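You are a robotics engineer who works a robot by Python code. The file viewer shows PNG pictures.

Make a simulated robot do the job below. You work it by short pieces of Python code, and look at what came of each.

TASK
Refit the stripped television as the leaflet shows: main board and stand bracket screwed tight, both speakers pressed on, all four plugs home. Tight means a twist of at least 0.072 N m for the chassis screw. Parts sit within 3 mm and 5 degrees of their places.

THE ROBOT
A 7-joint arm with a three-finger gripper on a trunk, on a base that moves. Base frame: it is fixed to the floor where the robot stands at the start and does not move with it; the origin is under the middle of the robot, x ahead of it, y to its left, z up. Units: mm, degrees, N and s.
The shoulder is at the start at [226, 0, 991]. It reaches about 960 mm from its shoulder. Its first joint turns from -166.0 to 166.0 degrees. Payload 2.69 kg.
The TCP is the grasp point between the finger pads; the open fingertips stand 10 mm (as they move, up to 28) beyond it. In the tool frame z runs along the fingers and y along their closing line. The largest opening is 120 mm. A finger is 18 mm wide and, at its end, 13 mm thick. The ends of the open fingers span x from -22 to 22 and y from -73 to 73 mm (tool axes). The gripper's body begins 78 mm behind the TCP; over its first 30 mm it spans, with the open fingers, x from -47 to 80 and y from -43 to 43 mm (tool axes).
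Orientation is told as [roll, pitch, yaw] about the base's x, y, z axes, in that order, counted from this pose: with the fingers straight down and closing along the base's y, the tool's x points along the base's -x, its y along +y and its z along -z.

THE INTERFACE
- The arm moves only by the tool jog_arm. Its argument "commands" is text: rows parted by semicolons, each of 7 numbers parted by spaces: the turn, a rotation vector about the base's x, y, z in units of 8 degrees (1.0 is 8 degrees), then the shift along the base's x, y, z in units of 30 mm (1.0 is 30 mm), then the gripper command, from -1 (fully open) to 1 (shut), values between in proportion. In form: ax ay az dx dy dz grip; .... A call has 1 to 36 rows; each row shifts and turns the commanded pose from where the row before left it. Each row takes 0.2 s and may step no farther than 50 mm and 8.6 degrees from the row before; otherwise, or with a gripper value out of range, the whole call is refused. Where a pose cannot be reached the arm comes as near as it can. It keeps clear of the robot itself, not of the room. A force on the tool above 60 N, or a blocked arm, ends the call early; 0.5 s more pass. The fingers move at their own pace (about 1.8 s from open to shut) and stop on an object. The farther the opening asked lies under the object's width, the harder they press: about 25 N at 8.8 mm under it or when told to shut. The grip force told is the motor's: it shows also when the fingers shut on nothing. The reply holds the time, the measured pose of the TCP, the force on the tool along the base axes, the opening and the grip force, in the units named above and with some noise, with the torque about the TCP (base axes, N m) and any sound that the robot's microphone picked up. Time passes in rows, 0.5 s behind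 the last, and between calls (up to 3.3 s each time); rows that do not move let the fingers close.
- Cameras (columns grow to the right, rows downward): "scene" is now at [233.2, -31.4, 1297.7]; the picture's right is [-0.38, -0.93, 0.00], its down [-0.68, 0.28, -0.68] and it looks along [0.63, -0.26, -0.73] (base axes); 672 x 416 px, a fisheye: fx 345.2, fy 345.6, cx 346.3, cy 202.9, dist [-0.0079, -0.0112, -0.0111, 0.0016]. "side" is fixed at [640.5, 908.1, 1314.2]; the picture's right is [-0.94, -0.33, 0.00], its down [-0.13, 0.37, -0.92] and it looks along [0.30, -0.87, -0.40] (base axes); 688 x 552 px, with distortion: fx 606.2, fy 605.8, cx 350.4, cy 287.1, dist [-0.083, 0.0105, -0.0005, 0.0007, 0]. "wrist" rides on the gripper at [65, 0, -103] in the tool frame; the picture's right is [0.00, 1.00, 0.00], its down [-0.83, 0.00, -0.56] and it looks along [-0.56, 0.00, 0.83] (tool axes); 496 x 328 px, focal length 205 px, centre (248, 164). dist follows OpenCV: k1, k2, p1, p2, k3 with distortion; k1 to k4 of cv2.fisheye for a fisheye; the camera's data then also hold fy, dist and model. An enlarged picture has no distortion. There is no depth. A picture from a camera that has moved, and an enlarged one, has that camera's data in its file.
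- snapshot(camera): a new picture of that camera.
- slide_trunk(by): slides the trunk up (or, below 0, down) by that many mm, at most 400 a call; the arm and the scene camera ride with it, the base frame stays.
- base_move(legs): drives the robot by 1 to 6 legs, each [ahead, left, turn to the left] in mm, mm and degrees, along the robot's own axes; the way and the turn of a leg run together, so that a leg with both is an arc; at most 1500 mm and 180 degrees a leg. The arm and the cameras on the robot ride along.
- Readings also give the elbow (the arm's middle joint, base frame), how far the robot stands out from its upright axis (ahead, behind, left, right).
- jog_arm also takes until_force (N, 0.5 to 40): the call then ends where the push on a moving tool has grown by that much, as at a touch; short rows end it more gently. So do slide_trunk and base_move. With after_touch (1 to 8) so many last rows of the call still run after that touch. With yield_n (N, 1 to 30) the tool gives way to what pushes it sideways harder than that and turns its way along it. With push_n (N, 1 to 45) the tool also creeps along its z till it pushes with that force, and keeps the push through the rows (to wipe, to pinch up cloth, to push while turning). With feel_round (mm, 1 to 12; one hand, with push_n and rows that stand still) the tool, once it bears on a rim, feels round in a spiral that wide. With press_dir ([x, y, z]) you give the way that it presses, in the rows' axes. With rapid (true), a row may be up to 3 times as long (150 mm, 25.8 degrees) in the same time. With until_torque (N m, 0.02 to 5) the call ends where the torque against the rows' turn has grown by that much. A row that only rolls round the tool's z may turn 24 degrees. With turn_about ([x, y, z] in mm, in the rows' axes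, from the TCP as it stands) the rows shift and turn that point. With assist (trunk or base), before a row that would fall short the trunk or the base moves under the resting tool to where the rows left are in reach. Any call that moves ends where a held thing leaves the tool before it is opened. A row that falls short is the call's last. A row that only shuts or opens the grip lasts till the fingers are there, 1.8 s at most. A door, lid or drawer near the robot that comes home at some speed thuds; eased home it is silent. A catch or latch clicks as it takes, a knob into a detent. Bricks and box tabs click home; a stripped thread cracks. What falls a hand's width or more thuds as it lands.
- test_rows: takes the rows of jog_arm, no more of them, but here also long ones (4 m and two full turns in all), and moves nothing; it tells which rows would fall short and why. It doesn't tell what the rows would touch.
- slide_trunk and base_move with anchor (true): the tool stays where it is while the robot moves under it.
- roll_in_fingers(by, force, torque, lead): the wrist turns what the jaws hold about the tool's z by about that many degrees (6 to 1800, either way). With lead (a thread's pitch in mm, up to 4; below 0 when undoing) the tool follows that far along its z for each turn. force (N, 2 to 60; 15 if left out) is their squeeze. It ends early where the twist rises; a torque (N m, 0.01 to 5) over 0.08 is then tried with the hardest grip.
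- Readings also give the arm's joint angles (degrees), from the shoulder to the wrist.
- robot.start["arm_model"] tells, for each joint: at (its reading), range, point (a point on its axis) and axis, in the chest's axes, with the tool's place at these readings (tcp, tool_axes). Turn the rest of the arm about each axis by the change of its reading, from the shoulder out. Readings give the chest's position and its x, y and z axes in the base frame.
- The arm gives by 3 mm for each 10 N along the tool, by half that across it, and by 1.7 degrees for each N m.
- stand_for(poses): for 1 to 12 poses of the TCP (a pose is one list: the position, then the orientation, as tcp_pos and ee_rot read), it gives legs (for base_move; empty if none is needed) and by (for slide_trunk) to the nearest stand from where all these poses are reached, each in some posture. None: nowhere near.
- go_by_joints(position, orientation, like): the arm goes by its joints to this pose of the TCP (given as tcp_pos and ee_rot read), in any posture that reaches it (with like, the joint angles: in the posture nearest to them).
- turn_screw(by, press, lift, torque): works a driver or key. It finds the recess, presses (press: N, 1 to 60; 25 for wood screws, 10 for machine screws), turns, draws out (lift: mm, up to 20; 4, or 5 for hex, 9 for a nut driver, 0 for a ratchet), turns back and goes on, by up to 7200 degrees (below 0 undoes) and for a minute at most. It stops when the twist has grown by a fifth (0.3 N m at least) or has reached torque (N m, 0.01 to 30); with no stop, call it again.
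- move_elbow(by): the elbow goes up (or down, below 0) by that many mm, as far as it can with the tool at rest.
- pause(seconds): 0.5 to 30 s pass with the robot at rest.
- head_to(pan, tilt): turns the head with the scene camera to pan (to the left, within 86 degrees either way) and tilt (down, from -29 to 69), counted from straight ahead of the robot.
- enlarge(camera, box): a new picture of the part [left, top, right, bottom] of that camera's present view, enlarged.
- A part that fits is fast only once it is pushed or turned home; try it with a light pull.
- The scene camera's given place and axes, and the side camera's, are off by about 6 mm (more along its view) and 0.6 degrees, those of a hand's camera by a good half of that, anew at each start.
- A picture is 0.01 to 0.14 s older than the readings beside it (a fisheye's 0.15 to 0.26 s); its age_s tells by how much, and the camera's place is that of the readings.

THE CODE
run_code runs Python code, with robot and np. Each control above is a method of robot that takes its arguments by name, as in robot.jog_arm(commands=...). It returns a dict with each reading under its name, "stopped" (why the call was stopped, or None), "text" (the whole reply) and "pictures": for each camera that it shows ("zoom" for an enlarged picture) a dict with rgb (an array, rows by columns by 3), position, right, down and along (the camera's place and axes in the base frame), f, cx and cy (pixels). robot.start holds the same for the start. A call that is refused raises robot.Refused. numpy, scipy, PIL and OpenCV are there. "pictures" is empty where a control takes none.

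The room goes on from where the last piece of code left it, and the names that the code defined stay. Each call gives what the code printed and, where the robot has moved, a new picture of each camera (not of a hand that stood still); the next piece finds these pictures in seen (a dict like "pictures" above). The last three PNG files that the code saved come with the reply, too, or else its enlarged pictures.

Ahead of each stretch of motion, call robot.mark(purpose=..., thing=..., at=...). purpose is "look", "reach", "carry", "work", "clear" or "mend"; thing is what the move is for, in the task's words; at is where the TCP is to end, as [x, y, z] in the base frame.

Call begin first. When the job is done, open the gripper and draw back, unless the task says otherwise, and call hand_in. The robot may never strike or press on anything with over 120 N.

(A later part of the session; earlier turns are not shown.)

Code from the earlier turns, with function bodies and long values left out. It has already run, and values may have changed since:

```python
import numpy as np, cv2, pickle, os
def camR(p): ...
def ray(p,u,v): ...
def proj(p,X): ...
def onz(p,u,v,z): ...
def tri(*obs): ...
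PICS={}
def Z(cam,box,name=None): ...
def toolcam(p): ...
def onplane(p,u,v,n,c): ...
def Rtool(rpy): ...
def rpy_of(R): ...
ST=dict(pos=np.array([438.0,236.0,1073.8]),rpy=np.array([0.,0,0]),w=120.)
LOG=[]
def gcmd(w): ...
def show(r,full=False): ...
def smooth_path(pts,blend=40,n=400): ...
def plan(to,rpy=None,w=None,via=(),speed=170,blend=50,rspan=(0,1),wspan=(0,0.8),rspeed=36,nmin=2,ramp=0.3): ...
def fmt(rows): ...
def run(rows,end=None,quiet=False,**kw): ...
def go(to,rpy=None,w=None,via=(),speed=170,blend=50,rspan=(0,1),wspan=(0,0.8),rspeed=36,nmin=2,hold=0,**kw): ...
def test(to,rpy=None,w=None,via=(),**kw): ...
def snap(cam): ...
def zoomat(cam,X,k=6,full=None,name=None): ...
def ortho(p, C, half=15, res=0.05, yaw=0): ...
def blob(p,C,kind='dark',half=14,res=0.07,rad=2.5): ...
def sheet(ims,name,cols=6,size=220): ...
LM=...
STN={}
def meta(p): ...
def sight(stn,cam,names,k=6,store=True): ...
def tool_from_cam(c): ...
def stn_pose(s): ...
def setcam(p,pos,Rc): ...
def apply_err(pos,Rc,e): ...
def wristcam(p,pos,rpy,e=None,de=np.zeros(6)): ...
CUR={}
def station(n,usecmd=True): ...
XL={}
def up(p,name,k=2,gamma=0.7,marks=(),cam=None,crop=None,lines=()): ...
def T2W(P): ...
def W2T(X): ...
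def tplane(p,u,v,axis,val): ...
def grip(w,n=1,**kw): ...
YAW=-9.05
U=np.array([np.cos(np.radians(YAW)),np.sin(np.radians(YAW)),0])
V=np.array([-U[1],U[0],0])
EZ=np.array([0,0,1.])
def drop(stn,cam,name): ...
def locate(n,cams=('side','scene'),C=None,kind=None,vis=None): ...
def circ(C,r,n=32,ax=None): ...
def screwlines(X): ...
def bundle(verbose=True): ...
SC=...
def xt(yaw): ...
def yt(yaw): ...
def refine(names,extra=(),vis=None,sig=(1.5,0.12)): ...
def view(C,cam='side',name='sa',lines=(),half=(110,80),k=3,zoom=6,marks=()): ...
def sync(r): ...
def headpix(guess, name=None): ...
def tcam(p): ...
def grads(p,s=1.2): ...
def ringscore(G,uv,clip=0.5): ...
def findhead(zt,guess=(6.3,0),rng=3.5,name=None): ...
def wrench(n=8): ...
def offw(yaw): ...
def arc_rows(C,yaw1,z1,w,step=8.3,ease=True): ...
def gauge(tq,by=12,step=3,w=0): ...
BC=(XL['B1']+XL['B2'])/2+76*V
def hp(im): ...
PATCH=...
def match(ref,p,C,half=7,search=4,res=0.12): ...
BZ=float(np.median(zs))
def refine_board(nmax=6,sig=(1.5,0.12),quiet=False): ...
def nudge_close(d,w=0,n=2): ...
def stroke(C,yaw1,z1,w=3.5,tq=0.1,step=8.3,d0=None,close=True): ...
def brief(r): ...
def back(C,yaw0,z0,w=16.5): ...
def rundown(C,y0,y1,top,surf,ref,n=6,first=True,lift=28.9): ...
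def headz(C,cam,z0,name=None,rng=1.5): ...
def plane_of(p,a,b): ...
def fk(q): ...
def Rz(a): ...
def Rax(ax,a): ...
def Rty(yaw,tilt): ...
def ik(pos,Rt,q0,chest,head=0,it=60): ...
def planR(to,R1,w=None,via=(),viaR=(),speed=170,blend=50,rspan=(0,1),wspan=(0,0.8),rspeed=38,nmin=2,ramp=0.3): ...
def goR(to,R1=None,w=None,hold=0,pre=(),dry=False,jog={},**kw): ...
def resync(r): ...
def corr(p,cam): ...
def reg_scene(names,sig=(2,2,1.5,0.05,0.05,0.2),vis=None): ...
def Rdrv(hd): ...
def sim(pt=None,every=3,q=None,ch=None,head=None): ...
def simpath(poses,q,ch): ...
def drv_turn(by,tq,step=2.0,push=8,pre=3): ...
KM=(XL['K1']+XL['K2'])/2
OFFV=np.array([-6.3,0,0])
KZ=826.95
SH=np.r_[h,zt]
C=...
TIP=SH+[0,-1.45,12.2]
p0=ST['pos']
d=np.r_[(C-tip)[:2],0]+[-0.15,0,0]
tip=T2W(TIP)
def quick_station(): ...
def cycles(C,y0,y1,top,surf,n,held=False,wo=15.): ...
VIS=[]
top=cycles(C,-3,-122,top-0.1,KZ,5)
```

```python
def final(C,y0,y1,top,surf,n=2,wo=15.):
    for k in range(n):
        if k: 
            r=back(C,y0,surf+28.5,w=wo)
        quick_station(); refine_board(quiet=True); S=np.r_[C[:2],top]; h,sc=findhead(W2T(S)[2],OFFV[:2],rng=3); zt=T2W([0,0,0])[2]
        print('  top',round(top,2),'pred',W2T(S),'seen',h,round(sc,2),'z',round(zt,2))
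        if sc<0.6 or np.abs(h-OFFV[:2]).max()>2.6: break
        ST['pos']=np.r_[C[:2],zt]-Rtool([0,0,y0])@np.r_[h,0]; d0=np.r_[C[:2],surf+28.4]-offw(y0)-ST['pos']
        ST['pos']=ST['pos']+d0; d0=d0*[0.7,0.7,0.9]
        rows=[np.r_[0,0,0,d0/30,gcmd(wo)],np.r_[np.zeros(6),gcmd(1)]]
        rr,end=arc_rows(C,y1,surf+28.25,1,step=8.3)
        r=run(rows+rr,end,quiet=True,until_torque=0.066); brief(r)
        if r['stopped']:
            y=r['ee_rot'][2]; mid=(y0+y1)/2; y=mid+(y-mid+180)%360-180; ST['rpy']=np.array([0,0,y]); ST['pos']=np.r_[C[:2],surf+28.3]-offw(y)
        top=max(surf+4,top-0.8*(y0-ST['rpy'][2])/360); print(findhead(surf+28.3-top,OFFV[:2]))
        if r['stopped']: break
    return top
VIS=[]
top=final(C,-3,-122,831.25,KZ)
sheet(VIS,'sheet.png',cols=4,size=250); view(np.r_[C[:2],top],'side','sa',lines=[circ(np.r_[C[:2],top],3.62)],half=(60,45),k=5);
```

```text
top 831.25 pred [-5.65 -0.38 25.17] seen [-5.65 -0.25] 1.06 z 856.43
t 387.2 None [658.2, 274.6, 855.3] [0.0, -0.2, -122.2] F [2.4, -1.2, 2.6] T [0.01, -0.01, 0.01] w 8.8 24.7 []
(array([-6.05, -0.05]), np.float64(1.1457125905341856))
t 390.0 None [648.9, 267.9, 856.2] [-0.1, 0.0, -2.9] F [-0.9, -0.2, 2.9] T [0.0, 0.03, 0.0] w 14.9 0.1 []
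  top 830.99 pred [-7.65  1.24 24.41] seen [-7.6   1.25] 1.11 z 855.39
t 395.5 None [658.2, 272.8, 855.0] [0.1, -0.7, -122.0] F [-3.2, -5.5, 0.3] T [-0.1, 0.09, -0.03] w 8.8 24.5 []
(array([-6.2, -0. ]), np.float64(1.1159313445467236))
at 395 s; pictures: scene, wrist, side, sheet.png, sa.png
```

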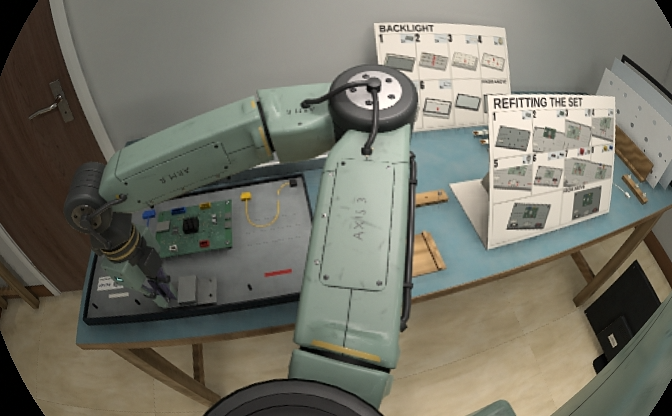

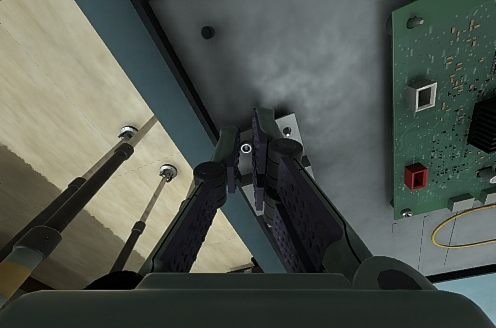

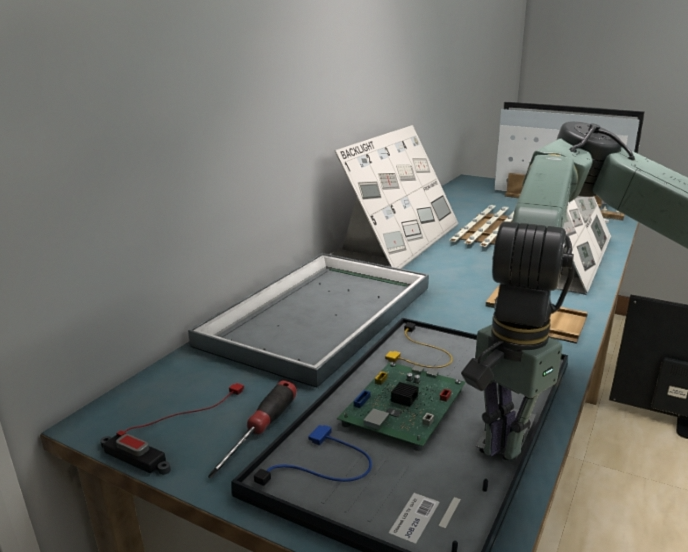

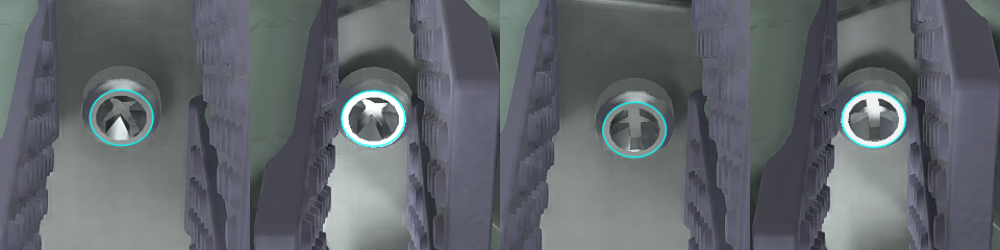

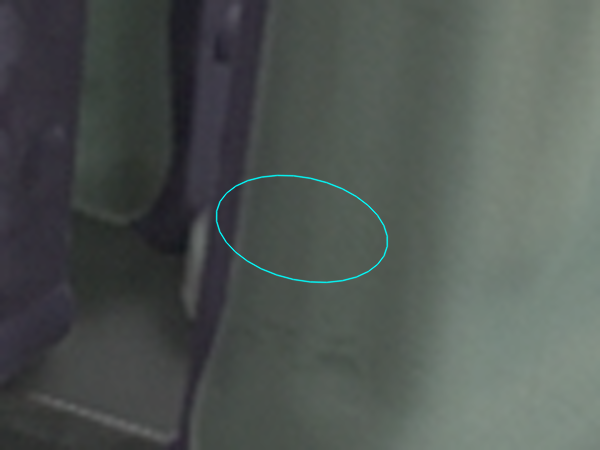

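```python
VIS=[]
r=back(C,-52,KZ+28.6,w=15.)
print(headz(C,'side',831,'sb'))
top=final(C,-52,-122,830.95,KZ,n=1)
sheet(VIS,'sheet.png',cols=4,size=250)
```

```text
t 397.8 None [653.7, 274.5, 855.8] [0.2, -0.1, -52.1] F [-0.4, 0.3, -0.5] T [0.0, -0.08, 0.0] w 15.3 0.1 []
(np.float64(831.0), np.float64(0.6), np.float64(0.04))
no patch
  top 830.95 pred [-6.73 -1.65 24.04] seen [-5.45 -1.2 ] 1.22 z 854.99
t 400.8 None [659.8, 274.9, 856.1] [0.2, 0.3, -122.3] F [2.8, 2.5, 2.2] T [0.05, -0.01, 0.01] w 8.8 24.9 []
(array([-6.55, -0.  ]), np.float64(1.134987205102561))
at 401 s; pictures: scene, wrist, side, sb.png, sheet.png
```

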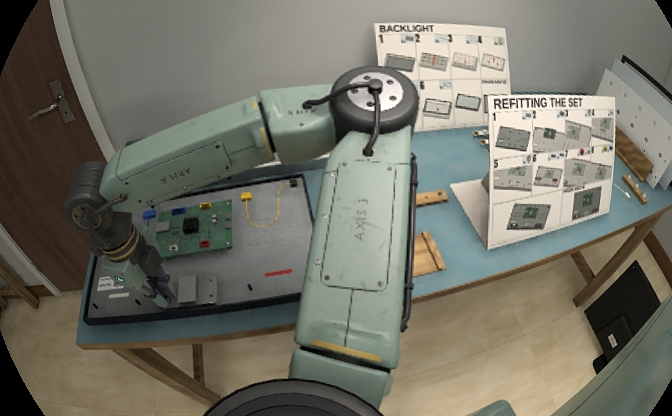

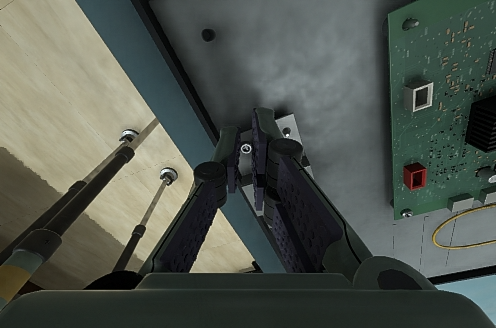

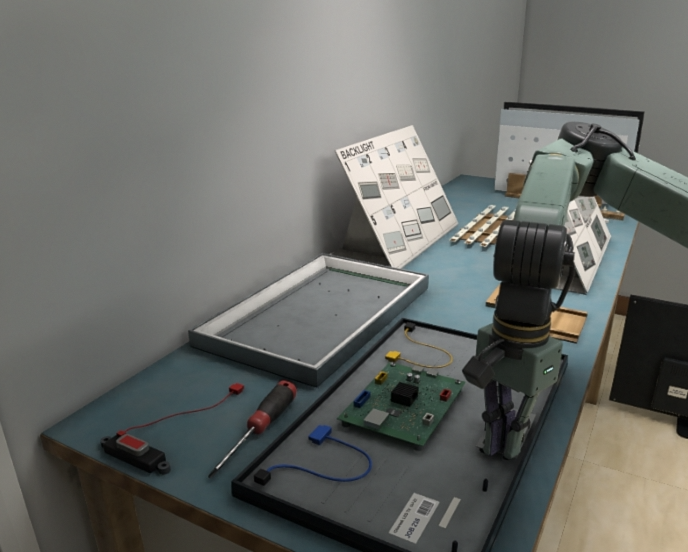

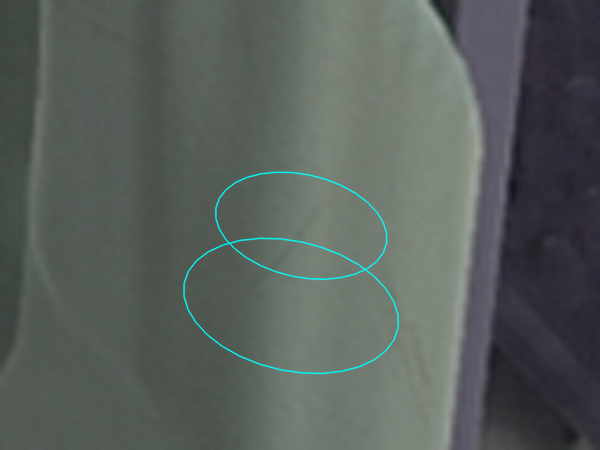

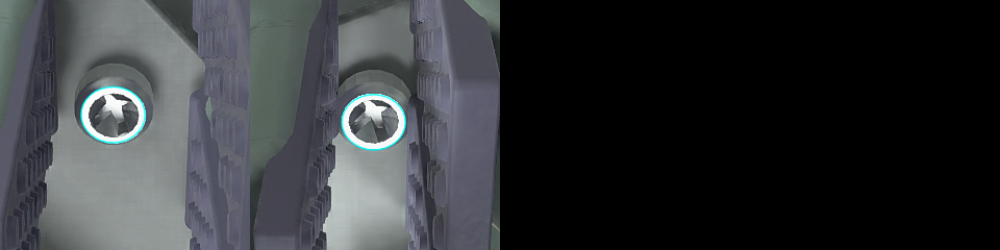

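```python
VIS=[]
r=back(C,-3,KZ+28.7,w=15.)
S=np.r_[C[:2],830.6]
view(S,'side','sa',lines=[circ(S,3.62),circ(np.r_[C[:2],KZ],4.55),circ(C,6)],half=(110,85),k=4)
up(Z('side',[470,395,540,465]),'sb',1.4,cam='side',lines=[circ(np.r_[XL['K1'][:2],KZ],3.5)]);
```

```text
t 403.2 None [650.0, 269.1, 856.4] [0.1, 0.1, -3.1] F [1.0, 0.1, -0.8] T [-0.03, 0.0, -0.01] w 14.8 0.1 []
at 403 s; pictures: scene, wrist, side, sa.png, sb.png
```

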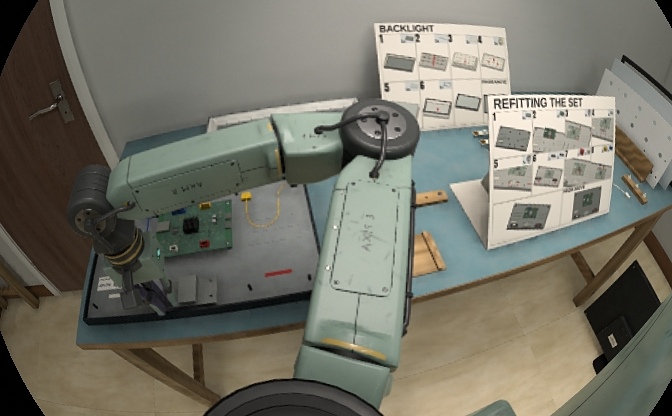

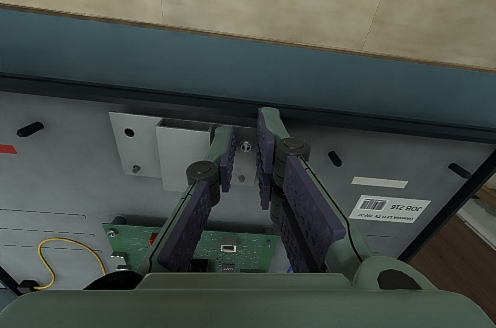

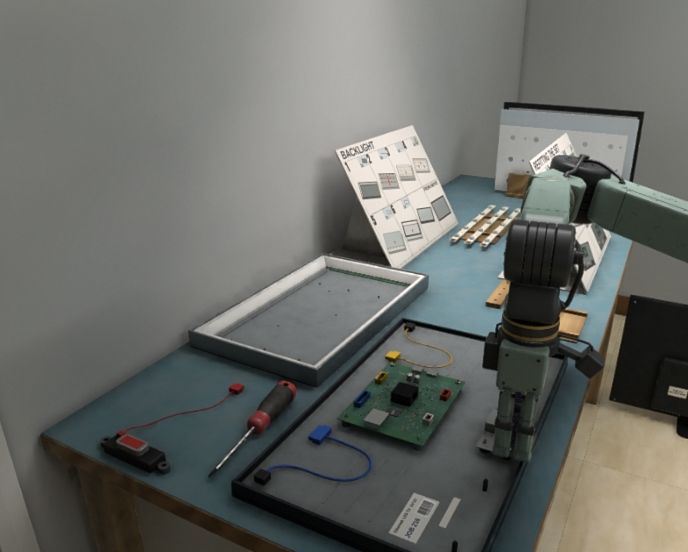

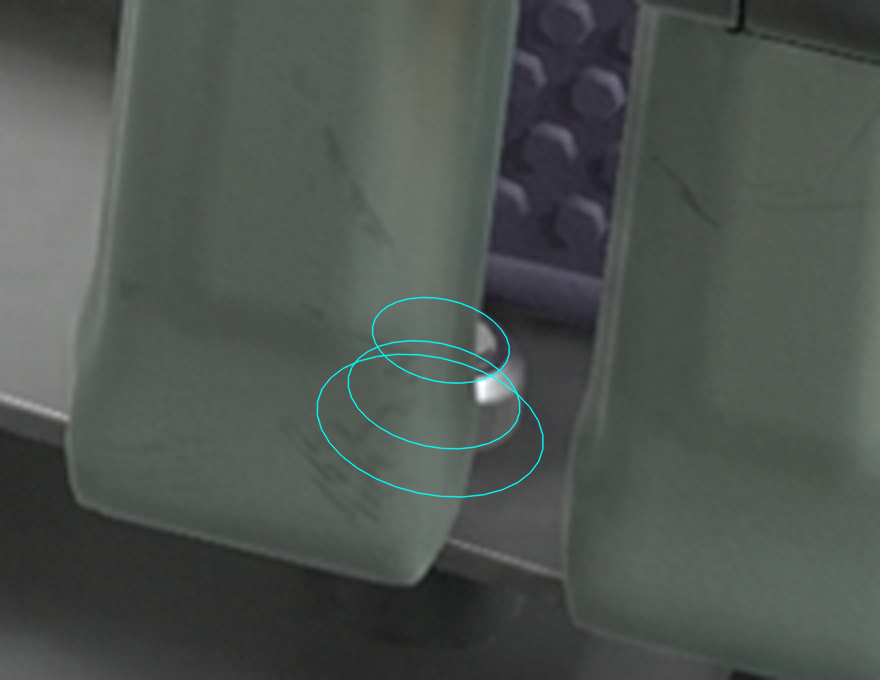

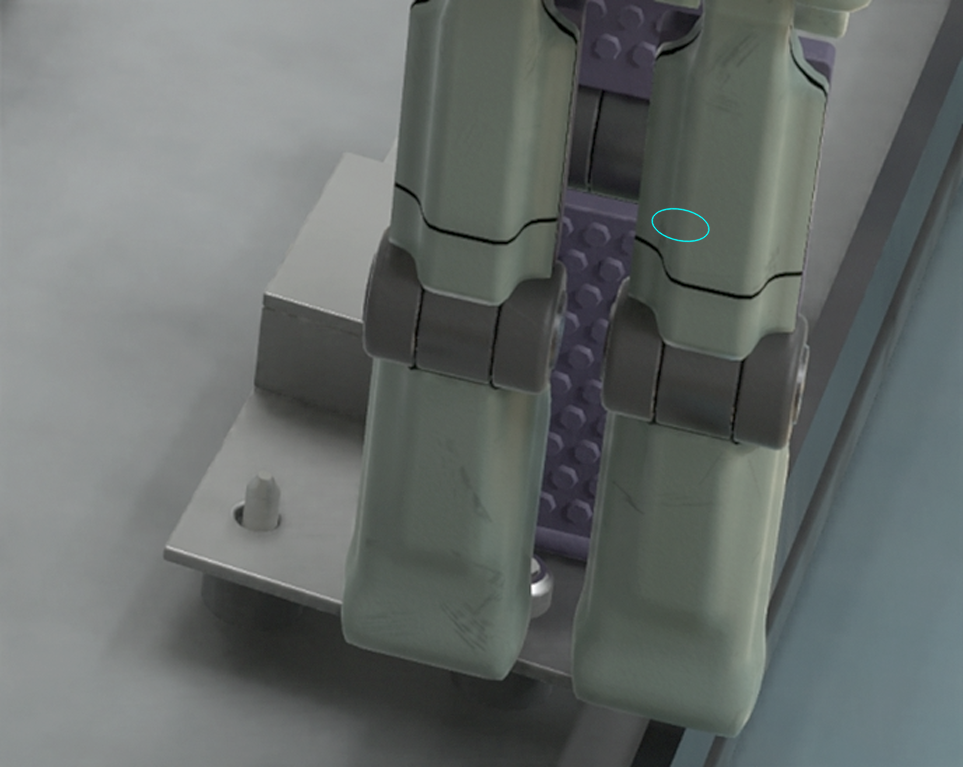

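```python
VIS=[]
top=final(C,-3,-122,830.75,KZ-0.1,n=1)
sheet(VIS,'sheet.png',cols=4,size=250)
```

```text
top 830.75 pred [-6.25 -0.22 25.65] seen [-6.15 -0.25] 1.07 z 856.41
t 407.7 stopped in row 17: the torque grew by the amount asked; the commanded pose is now the measured one [658.4, 273.9, 854.8] [0.2, 0.0, -116.5] F [-0.7, 0.5, 1.3] T [-0.01, 0.02, -0.02] w 8.9 24.7 []
(array([-6.65, -0.1 ]), np.float64(1.1087987487015654))
at 408 s; pictures: scene, wrist, side, sheet.png
```

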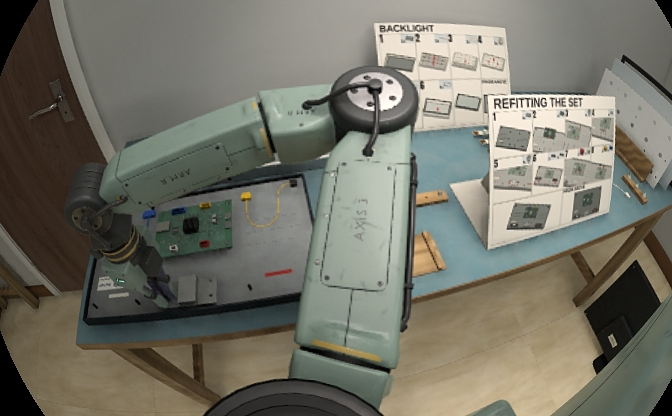

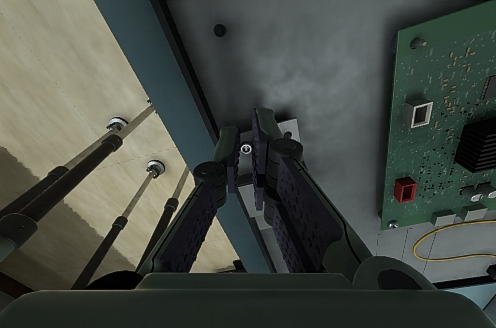

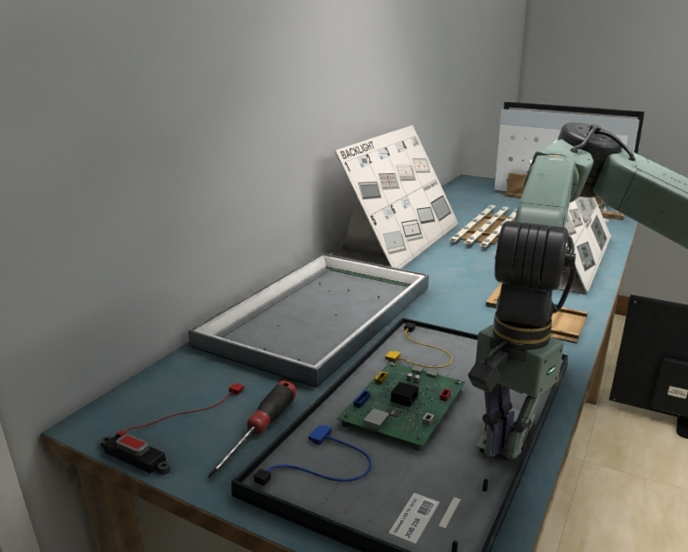

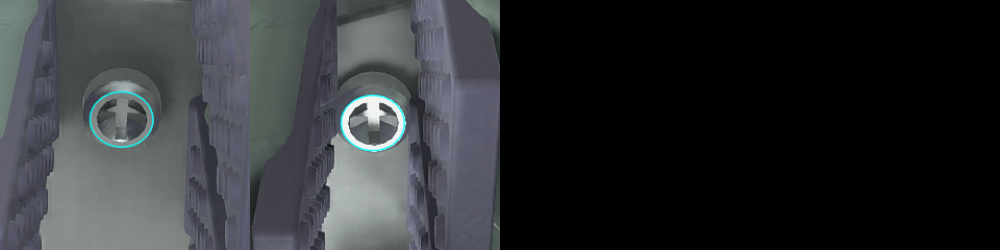

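```python
robot.mark(purpose='clear',thing='chassis screw',at=[658,274,900])
r=grip(15,1,quiet=True)
ST['pos']=np.array(r['tcp_pos'],float); p0=ST['pos']
OFFV=np.array([6.3,0,0]); S4=SC[3]+[-0.3,0.2,0]; R4=Rty(-99.05,-6); T=S4-R4@[6.3,0,22.5]
robot.mark(purpose='reach',thing='chassis screw',at=T.tolist())
kw=dict(via=[p0+[0,0,55],T+[0,6,60]],blend=25,wspan=(0.15,0.7),rspan=(0.12,0.7))
planR(T+[0,0,12],R4,19,**kw); sim(every=30)
r=goR(T+[0,0,12],R4,19,hold=1,**kw)
station('k3',False); VIS=[]
h,sc=findhead(W2T(S4)[2],W2T(S4)[:2]); print('head',W2T(S4),h,sc)
print('K2',headz(XL['K2'],'side',830.6),headz(XL['K2'],'scene',830.6))
for cam in ['side','scene']:
    Cc=np.r_[XL['K1'][:2],826.5]; p=corr(zoomat(cam,Cc,6,corr(snap(cam),cam)),cam); im,_=ortho(p,Cc,6,0.04); im=(255*(im/255.)**0.6).astype(np.uint8); cv2.circle(im,(150,150),87,(0,255,255),1); VIS.append(im)
sheet(VIS,'sheet.png',cols=3,size=240)
view(KM+15*U+8*EZ,'side','sa',half=(240,170),k=1.6);
```

```text
0 q [ 38. 105. -88. 126. -76.  83.  24.] e 0.0 el [ 606.  -82. 1129.] wr [ 658.  274. 1091.] tcp [658. 274. 855.] 
28 q [ 88.  95. -87.  86. -91.  94. -83.] e 0.0 el [ 360. -252. 1065.] wr [ 718. -297. 1087.] tcp [ 714. -321.  853.] 
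t 414.4 stop: None | pos [713.7, -320.0, 852.3] rot [-0.1, -5.8, -99.0] F [-0.5, -0.2, -0.8] T [0.03, -0.03, 0.06] w 18.3 g 0.1
   joint angles: [88.1, 96.2, -88.8, 86.6, -89.6, 92.3, -82.7] | elbow: [359.4, -253.0, 1072.3] | joints allow a turn about the tool's z of: [250.0, -90.0] | robot x, y, heading: [86.2, 107.2, -0.1] | chest position: [212.9, 104.0, 1035.0]
k3 cmd [ 714.02 -321.02  853.1 ] [  0.    -6.   -99.05] read [713.7, -320.0, 852.3] [-0.1, -5.8, -99.0] cam [ 713.69 -320.85  853.09] [  0.05  -5.64 -98.76]
head [ 6.81  0.44 34.12] [6.36 0.34] 1.1623670577872005
K2 (np.float64(830.5), np.float64(0.15), np.float64(0.71)) (np.float64(832.0), np.float64(-0.45), np.float64(0.59))
at 414 s; pictures: scene, wrist, side, sheet.png, sa.png
```

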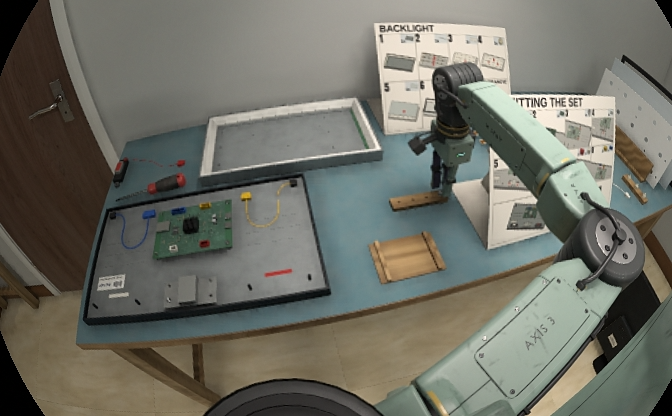

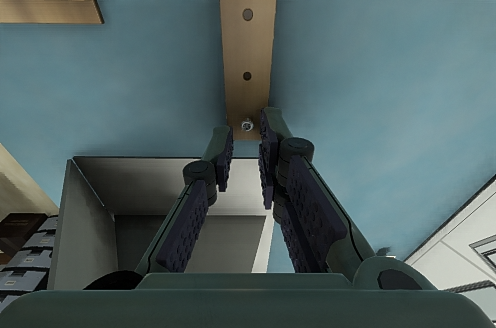

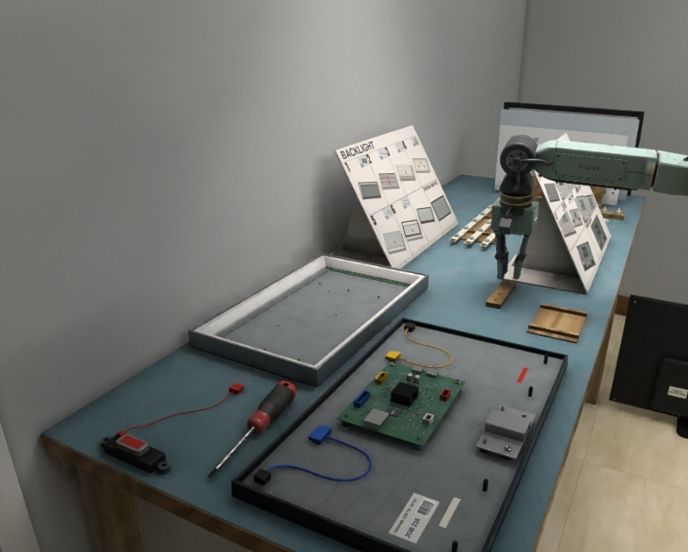

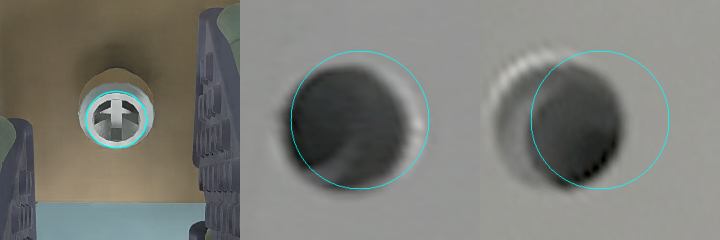

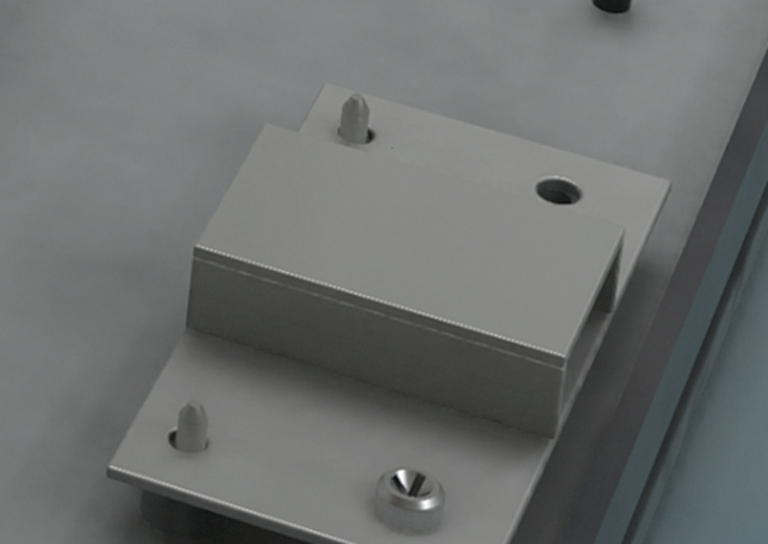

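```python
CH_KEYS=['B1','B2','K1','K2','RED','WHT','E1','E2']
def chassis_update(apply=True,use=('RED','WHT')):
    global BC,U,V,YAW,KM
    A=[];B=[]; full=corr(snap('side'),'side')
    for n in use:
        Cc,kind=LM[n]; X,d,v=blob(corr(zoomat('side',Cc,4,full),'side'),Cc,kind,half=42,res=0.15)
        if abs(d-22.4)<0.5: A.append(Cc); B.append(X)
    p=corr(zoomat('side',BC,5,full),'side')
    for u,v in PATCH:
        Cc=np.r_[(BC+u*U+v*V)[:2],BZ]; d,s=match(PICS['bs'],p,Cc)
        if s>0.75: A.append(Cc); B.append(Cc+d)
    A=np.array(A)[:,:2]; B=np.array(B)[:,:2]; a=A-A.mean(0); b=B-B.mean(0)
    th=np.degrees(np.arctan2((a[:,0]*b[:,1]-a[:,1]*b[:,0]).sum(),(a*b).sum())); Rr=Rz(th); t=np.r_[B.mean(0)-Rr[:2,:2]@A.mean(0),0]
    print('n',len(A),'turn',round(th,3),'shift at K1',Rr@XL['K1']+t-XL['K1'],'at board',Rr@BC+t-BC,'res',np.abs(A@Rr[:2,:2].T+t[:2]-B).max().round(2))
    if apply:
        for n in CH_KEYS:
            XL[n]=Rr@XL[n]+t
            if n in LM: LM[n]=(XL[n].copy(),LM[n][1])
        for k in ['bs','bh']: PICS[k]=setcam(PICS[k],Rr@PICS[k]['position']+t,camR(PICS[k])@Rr.T)
        BC=Rr@BC+t; U=Rr@U; V=Rr@V; YAW+=th; KM=(XL['K1']+XL['K2'])/2
chassis_update(); reg_scene(['RED','WHT'])
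print('K2',headz(XL['K2'],'side',830.6),headz(XL['K2'],'scene',830.6),'B2',headz(XL['B2'],'side',832.5),headz(XL['B2'],'scene',832.5))
VIS=[]
for cam in ['side','scene']:
    Cc=np.r_[XL['K1'][:2],826.9]; p=corr(zoomat(cam,Cc,6,corr(snap(cam),cam)),cam); im,_=ortho(p,Cc,6,0.04); im=(255*(im/255.)**0.6).astype(np.uint8); cv2.circle(im,(150,150),87,(0,255,255),1); VIS.append(im)
sheet(VIS,'sheet.png',cols=2,size=240)
```

```text
n 19 turn -0.043 shift at K1 [-0.11  0.7   0.  ] at board [-0.09  0.58  0.  ] res 0.15
scene reg [-0.33  0.13  0.32  0.   -0.   -0.01] res [ 0.  0. -0. -0.]
K2 (np.float64(831.1), np.float64(0.15), np.float64(0.72)) (np.float64(831.2), np.float64(0.0), np.float64(0.75)) B2 (np.float64(832.6), np.float64(0.0), np.float64(0.72)) (np.float64(832.6), np.float64(0.15), np.float64(0.73))
at 414 s; pictures: sheet.png
```

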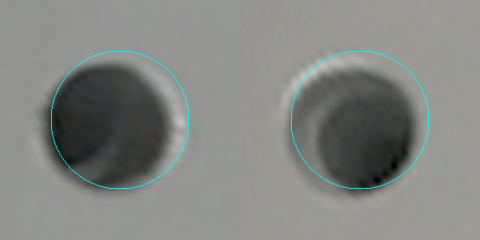

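```python
ST['pos']=CUR['pos'].copy()
r=goR(ST['pos']+R4@[0.1,0.3,11.9],w=17,speed=30,hold=1)
station('k3',False); VIS=[]; h,sc=findhead(W2T(S4)[2]); print('head',W2T(S4),h,sc)
if abs(h[0]-6.3)<2.5 and abs(h[1])<2.5:
    d=R4@np.r_[h-[6.3,0],max(0,W2T(S4)[2]-22.6)]; d=d if np.linalg.norm(d)>0.6 else 0*d
    r=nudge_close(0.85*d); station('k3',False); zt=W2T(S4)[2]; h,sc=findhead(zt); SH=np.r_[h,zt]; SAX=R4.T@-EZ; print(SH)
    if 8.55<r['gripper_width']<9.7:
        C=XL['K1']; R=Rty(-78,-6); T=np.r_[C[:2],KZ+3.5+12.3]-R@SH; p0=ST['pos']
        robot.mark(purpose='carry',thing='chassis screw',at=[T[0],T[1],857])
        r=goR(T,R,via=[[p0[0],p0[1],895],[T[0],T[1],895]],speed=170,blend=22,rspan=(0.4,0.9),hold=2)
        station('k4',False); refine_board(); print(findhead(SH[2])); TIP=SH+12.3*SAX; tip=T2W(TIP); print('tip',tip,C)
        view(T2W(SH+8*SAX),'wrist','wa',half=(90,100),k=3,lines=[circ(tip,2.5),circ(C,2.5)]); view(tip,lines=[circ(tip,2.5),circ(C,2.5)])
sheet(VIS,'sheet.png',cols=3,size=250)
```

```text
t 415.1 stop: None | pos [715.3, -320.2, 841.0] rot [0.0, -5.8, -99.0] F [0.0, 0.3, 1.3] T [0.05, -0.02, 0.04] w 18.3 g 0.1
   joint angles: [88.0, 95.3, -89.6, 86.6, -90.3, 91.4, -82.7] | elbow: [358.3, -253.4, 1066.3] | joints allow a turn about the tool's z of: [250.0, -90.0] | robot x, y, heading: [86.2, 107.2, -0.1] | chest position: [212.8, 104.0, 1035.0]
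k3 cmd [ 713.81 -321.6   840.85] [  0.    -6.   -99.05] read [715.3, -320.2, 841.0] [0.0, -5.8, -99.0] cam [ 714.98 -320.84  840.03] [  0.08  -5.75 -98.72]
head [ 5.49 -1.03 22.  ] [ 5.65 -0.45] 1.1680156154758081
t 416.2 stop: None | pos [714.0, -321.1, 841.0] rot [-0.1, -5.8, -99.0] F [-0.3, 0.8, 0.5] T [-0.02, 0.0, -0.05] w 9.0 g 24.8
   mean force: [0.29, -0.34, 0.03] | joint angles: [88.2, 95.3, -89.6, 86.7, -90.3, 91.4, -82.8] | elbow: [357.3, -253.5, 1068.4] | joints allow a turn about the tool's z of: [250.0, -90.0] | robot x, y, heading: [86.2, 107.2, -0.1] | chest position: [212.9, 104.0, 1035.0]
k3 cmd [ 713.35 -322.09  840.91] [  0.    -6.   -99.05] read [714.0, -321.1, 841.0] [-0.1, -5.8, -99.0] cam [ 712.89 -321.04  840.34] [ -0.09  -5.6  -98.82]
[ 6.4   0.05 22.09]
t 421.5 stop: None | pos [644.7, 183.9, 865.5] rot [0.1, -5.4, -78.1] F [0.0, 0.2, 0.0] T [0.0, 0.03, 0.0] w 9.0 g 25.0
   mean force: [0.63, -0.13, 0.18] | joint angles: [51.3, 105.7, -84.7, 133.5, -77.0, 88.0, -20.1] | elbow: [558.1, -146.9, 1133.8] | joints allow a turn about the tool's z of: [190.0, -150.0] | robot x, y, heading: [86.2, 107.2, -0.1] | chest position: [212.9, 104.0, 1034.6]
k4 cmd [644.16 183.99 865.38] [  0.  -6. -78.] read [644.7, 183.9, 865.5] [0.1, -5.4, -78.1] cam [646.71 184.9  864.56] [  0.08  -5.24 -77.72]
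refined 7 pos [645.14 184.79 865.17] de [-0.56  0.39  0.14 -0.05  0.05  0.05] rms 0.13
(array([ 6.4, -0. ]), np.float64(1.0925683733524125))
tip [644.28 189.15 830.28] [643.37 187.97 824.87]
at 422 s; pictures: scene, wrist, side, wa.png, sa.png, sheet.png
```

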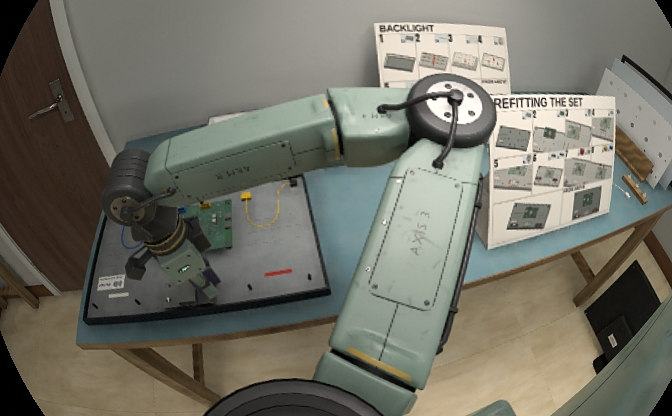

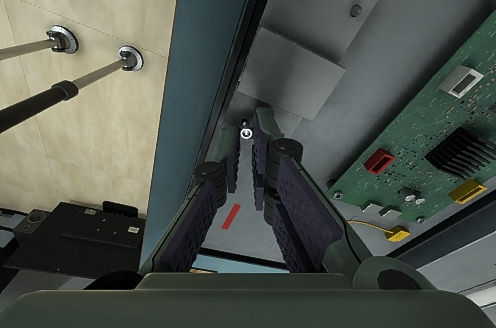

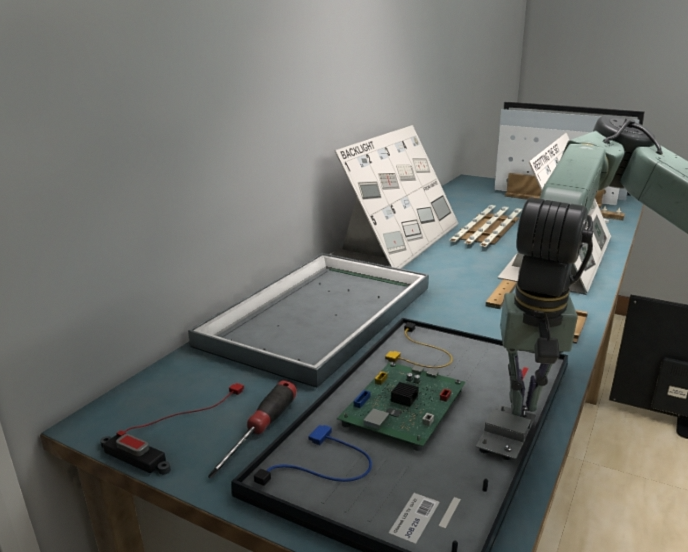

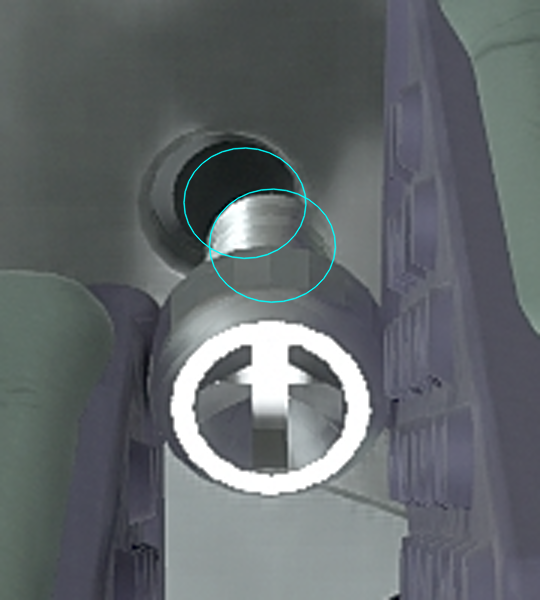

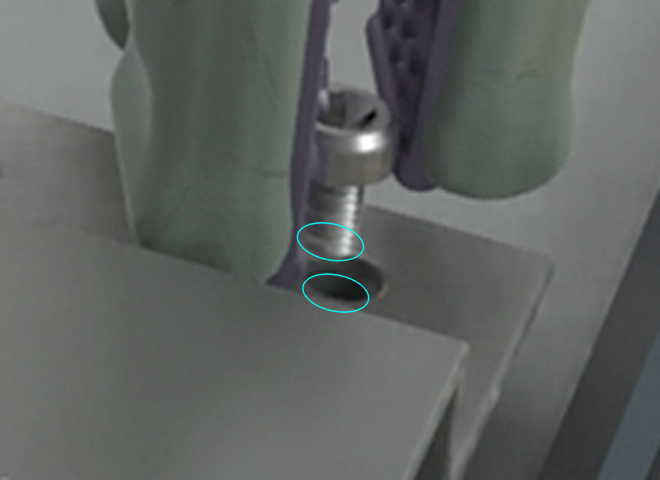

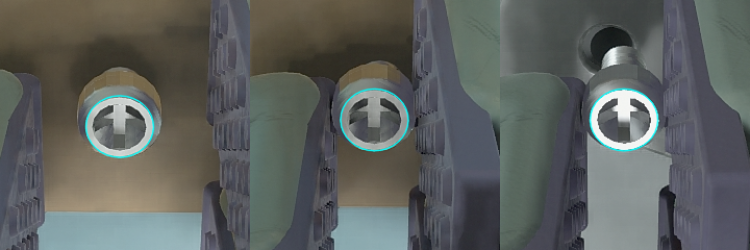

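```python
ST['pos']=T2W([0,0,0]); p0=ST['pos']; d=np.array([-1.05,-0.9,0])
r=goR(p0+d+[0,0,-8.6],via=[p0+d+[0,0,-1.5]],blend=0.6,speed=6,hold=1,jog=dict(until_force=3.5))
station('k4',False); refine_board(); VIS=[]; print(findhead(SH[2])); tip=T2W(TIP); print('tip',tip,'head',T2W(SH),C)
view(tip,'side','sa');
```

```text
t 423.1 stop: stopped in row 5: the force on the tool changed by as much as was asked; the commanded pose now lies on the row's line, as far along as the tool got | pos [645.7, 182.9, 862.9] rot [0.1, -5.4, -78.1] F [0.0, 0.0, 0.7] T [0.02, 0.01, -0.01] w 9.0 g 24.7
   joint angles: [51.4, 105.5, -85.1, 133.6, -77.3, 87.9, -20.1] | elbow: [553.1, -145.6, 1133.2] | joints allow a turn about the tool's z of: [190.0, -150.0] | robot x, y, heading: [86.2, 107.2, -0.1] | chest position: [212.9, 104.0, 1034.6] | stopped in row 5: the force on the tool changed by as much as was asked; the commanded pose now lies on the row's line, as far along as the tool got
k4 cmd [645.7 182.9 862.9] [  0.  -6. -78.] read [645.7, 182.9, 862.9] [0.1, -5.4, -78.1] cam [644.87 184.01 862.48] [  0.02  -5.33 -77.77]
refined 7 pos [644.77 183.72 862.81] de [-0.51  0.26  0.12 -0.04  0.05  0.09] rms 0.13
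(array([ 6.4, -0. ]), np.float64(1.089776775044076))
tip [643.89 188.06 827.92] head [643.92 187.93 840.22] [643.37 187.97 824.87]
at 423 s; pictures: scene, wrist, side, sa.png
```

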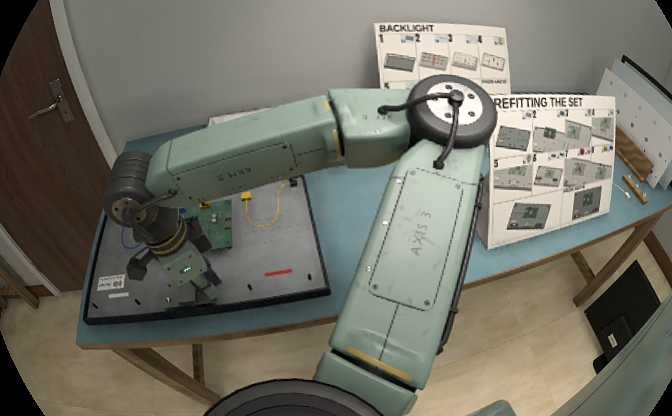

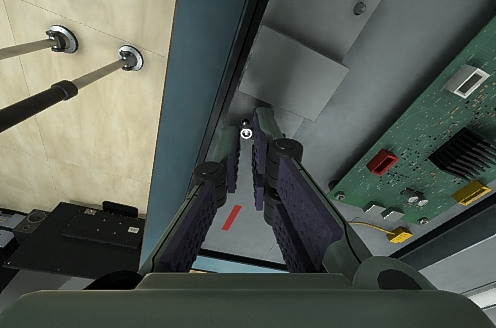

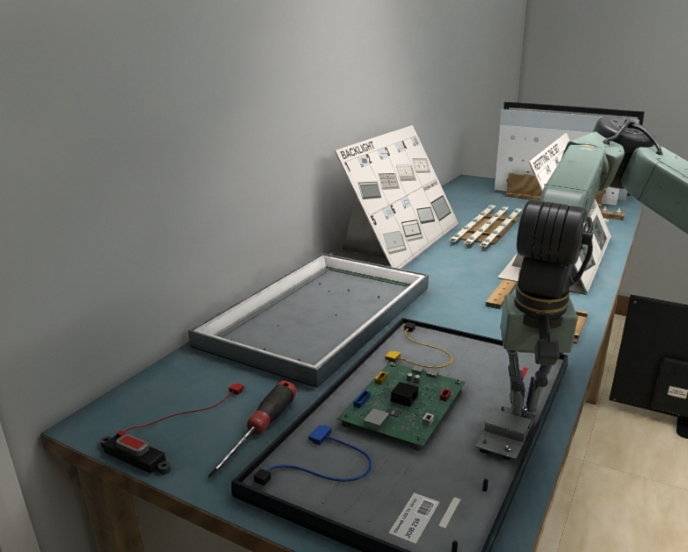

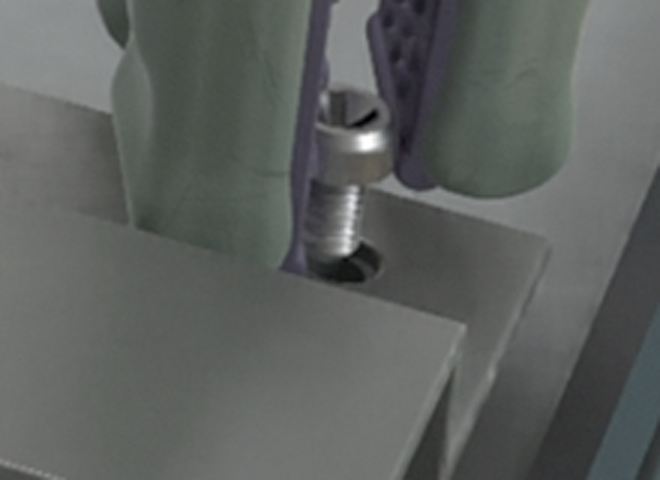

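```python
import inspect
Cc=np.r_[C[:2],830]
view(Cc,'side','sa',lines=[circ(np.r_[C[:2],KZ],2.5)],half=(150,110),k=3,zoom=6)
view(Cc,'scene','sb',lines=[circ(np.r_[C[:2],KZ],2.5)],half=(150,110),k=3,zoom=6)
up(snap('wrist'),'sw',2)
```

```text
at 423 s; pictures: sa.png, sb.png, sw.png
```

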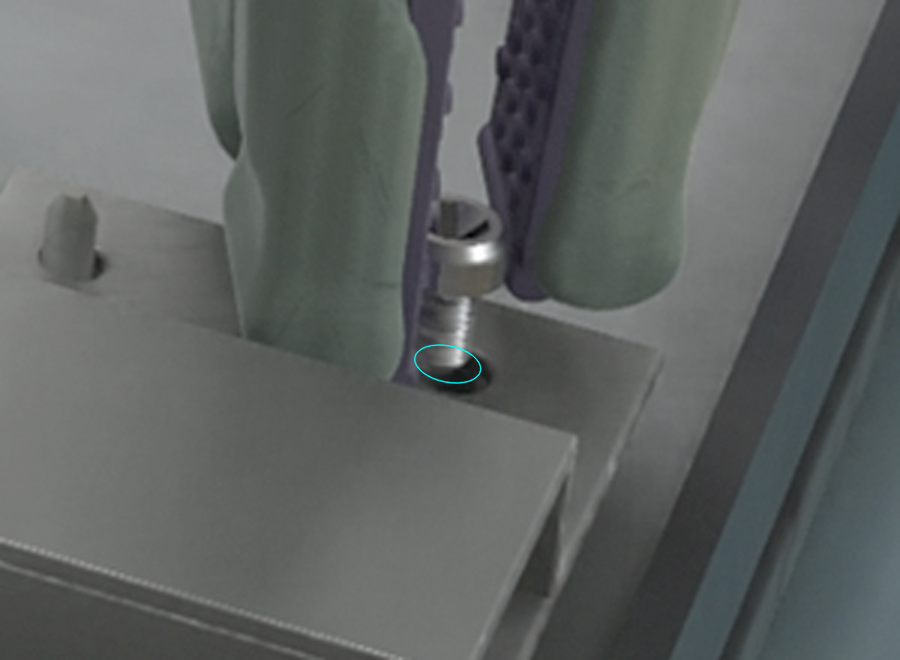

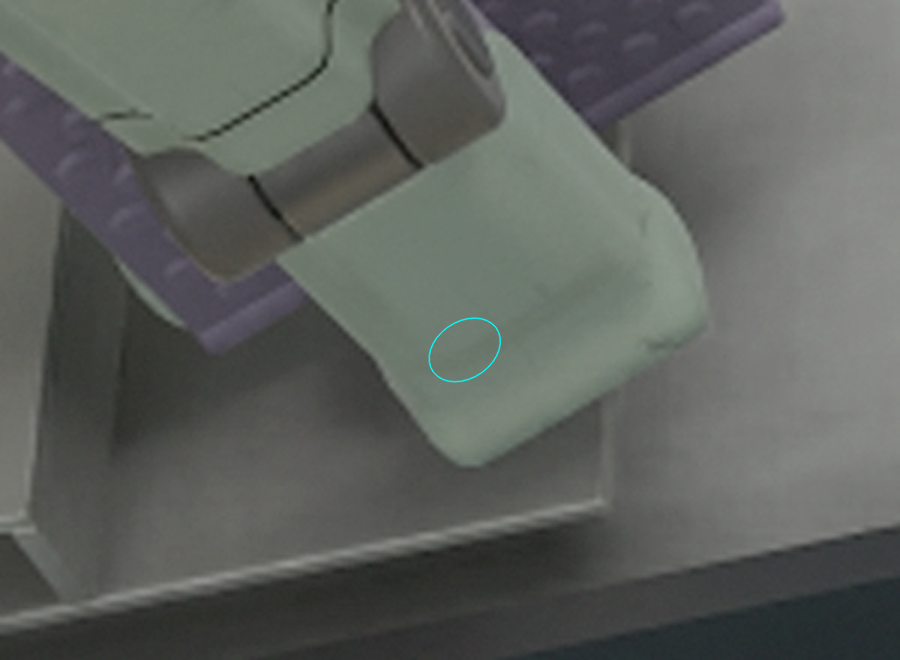

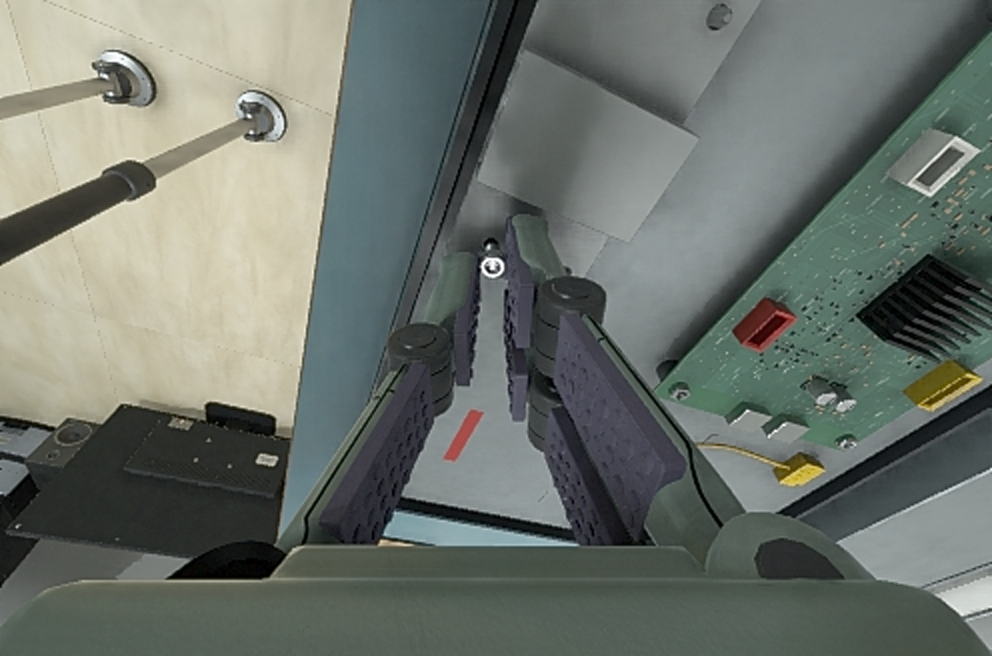

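```python
quick_station(); refine_board()
print(SH,SAX,TIP,T2W(TIP),T2W(SH),C,KZ)
tipw=T2W(TIP)
pw=view(np.r_[C[:2],KZ+3],'wrist','sw',lines=[circ(np.r_[C[:2],KZ],2.7)],half=(120,90),k=4,zoom=6)
ps=view(np.r_[C[:2],KZ+3],'side','sa',lines=[],half=(60,45),k=8,zoom=6,marks=[tipw,T2W(SH)])
```

```text
refined 7 pos [644.77 183.72 862.81] de [-0.51  0.26  0.12 -0.04  0.05  0.09] rms 0.13
[ 6.4   0.05 22.09] [0.1  0.   0.99] [ 7.69  0.05 34.32] [643.89 188.06 827.92] [643.92 187.93 840.22] [643.37 187.97 824.87] 826.95
at 423 s; pictures: sw.png, sa.png
```

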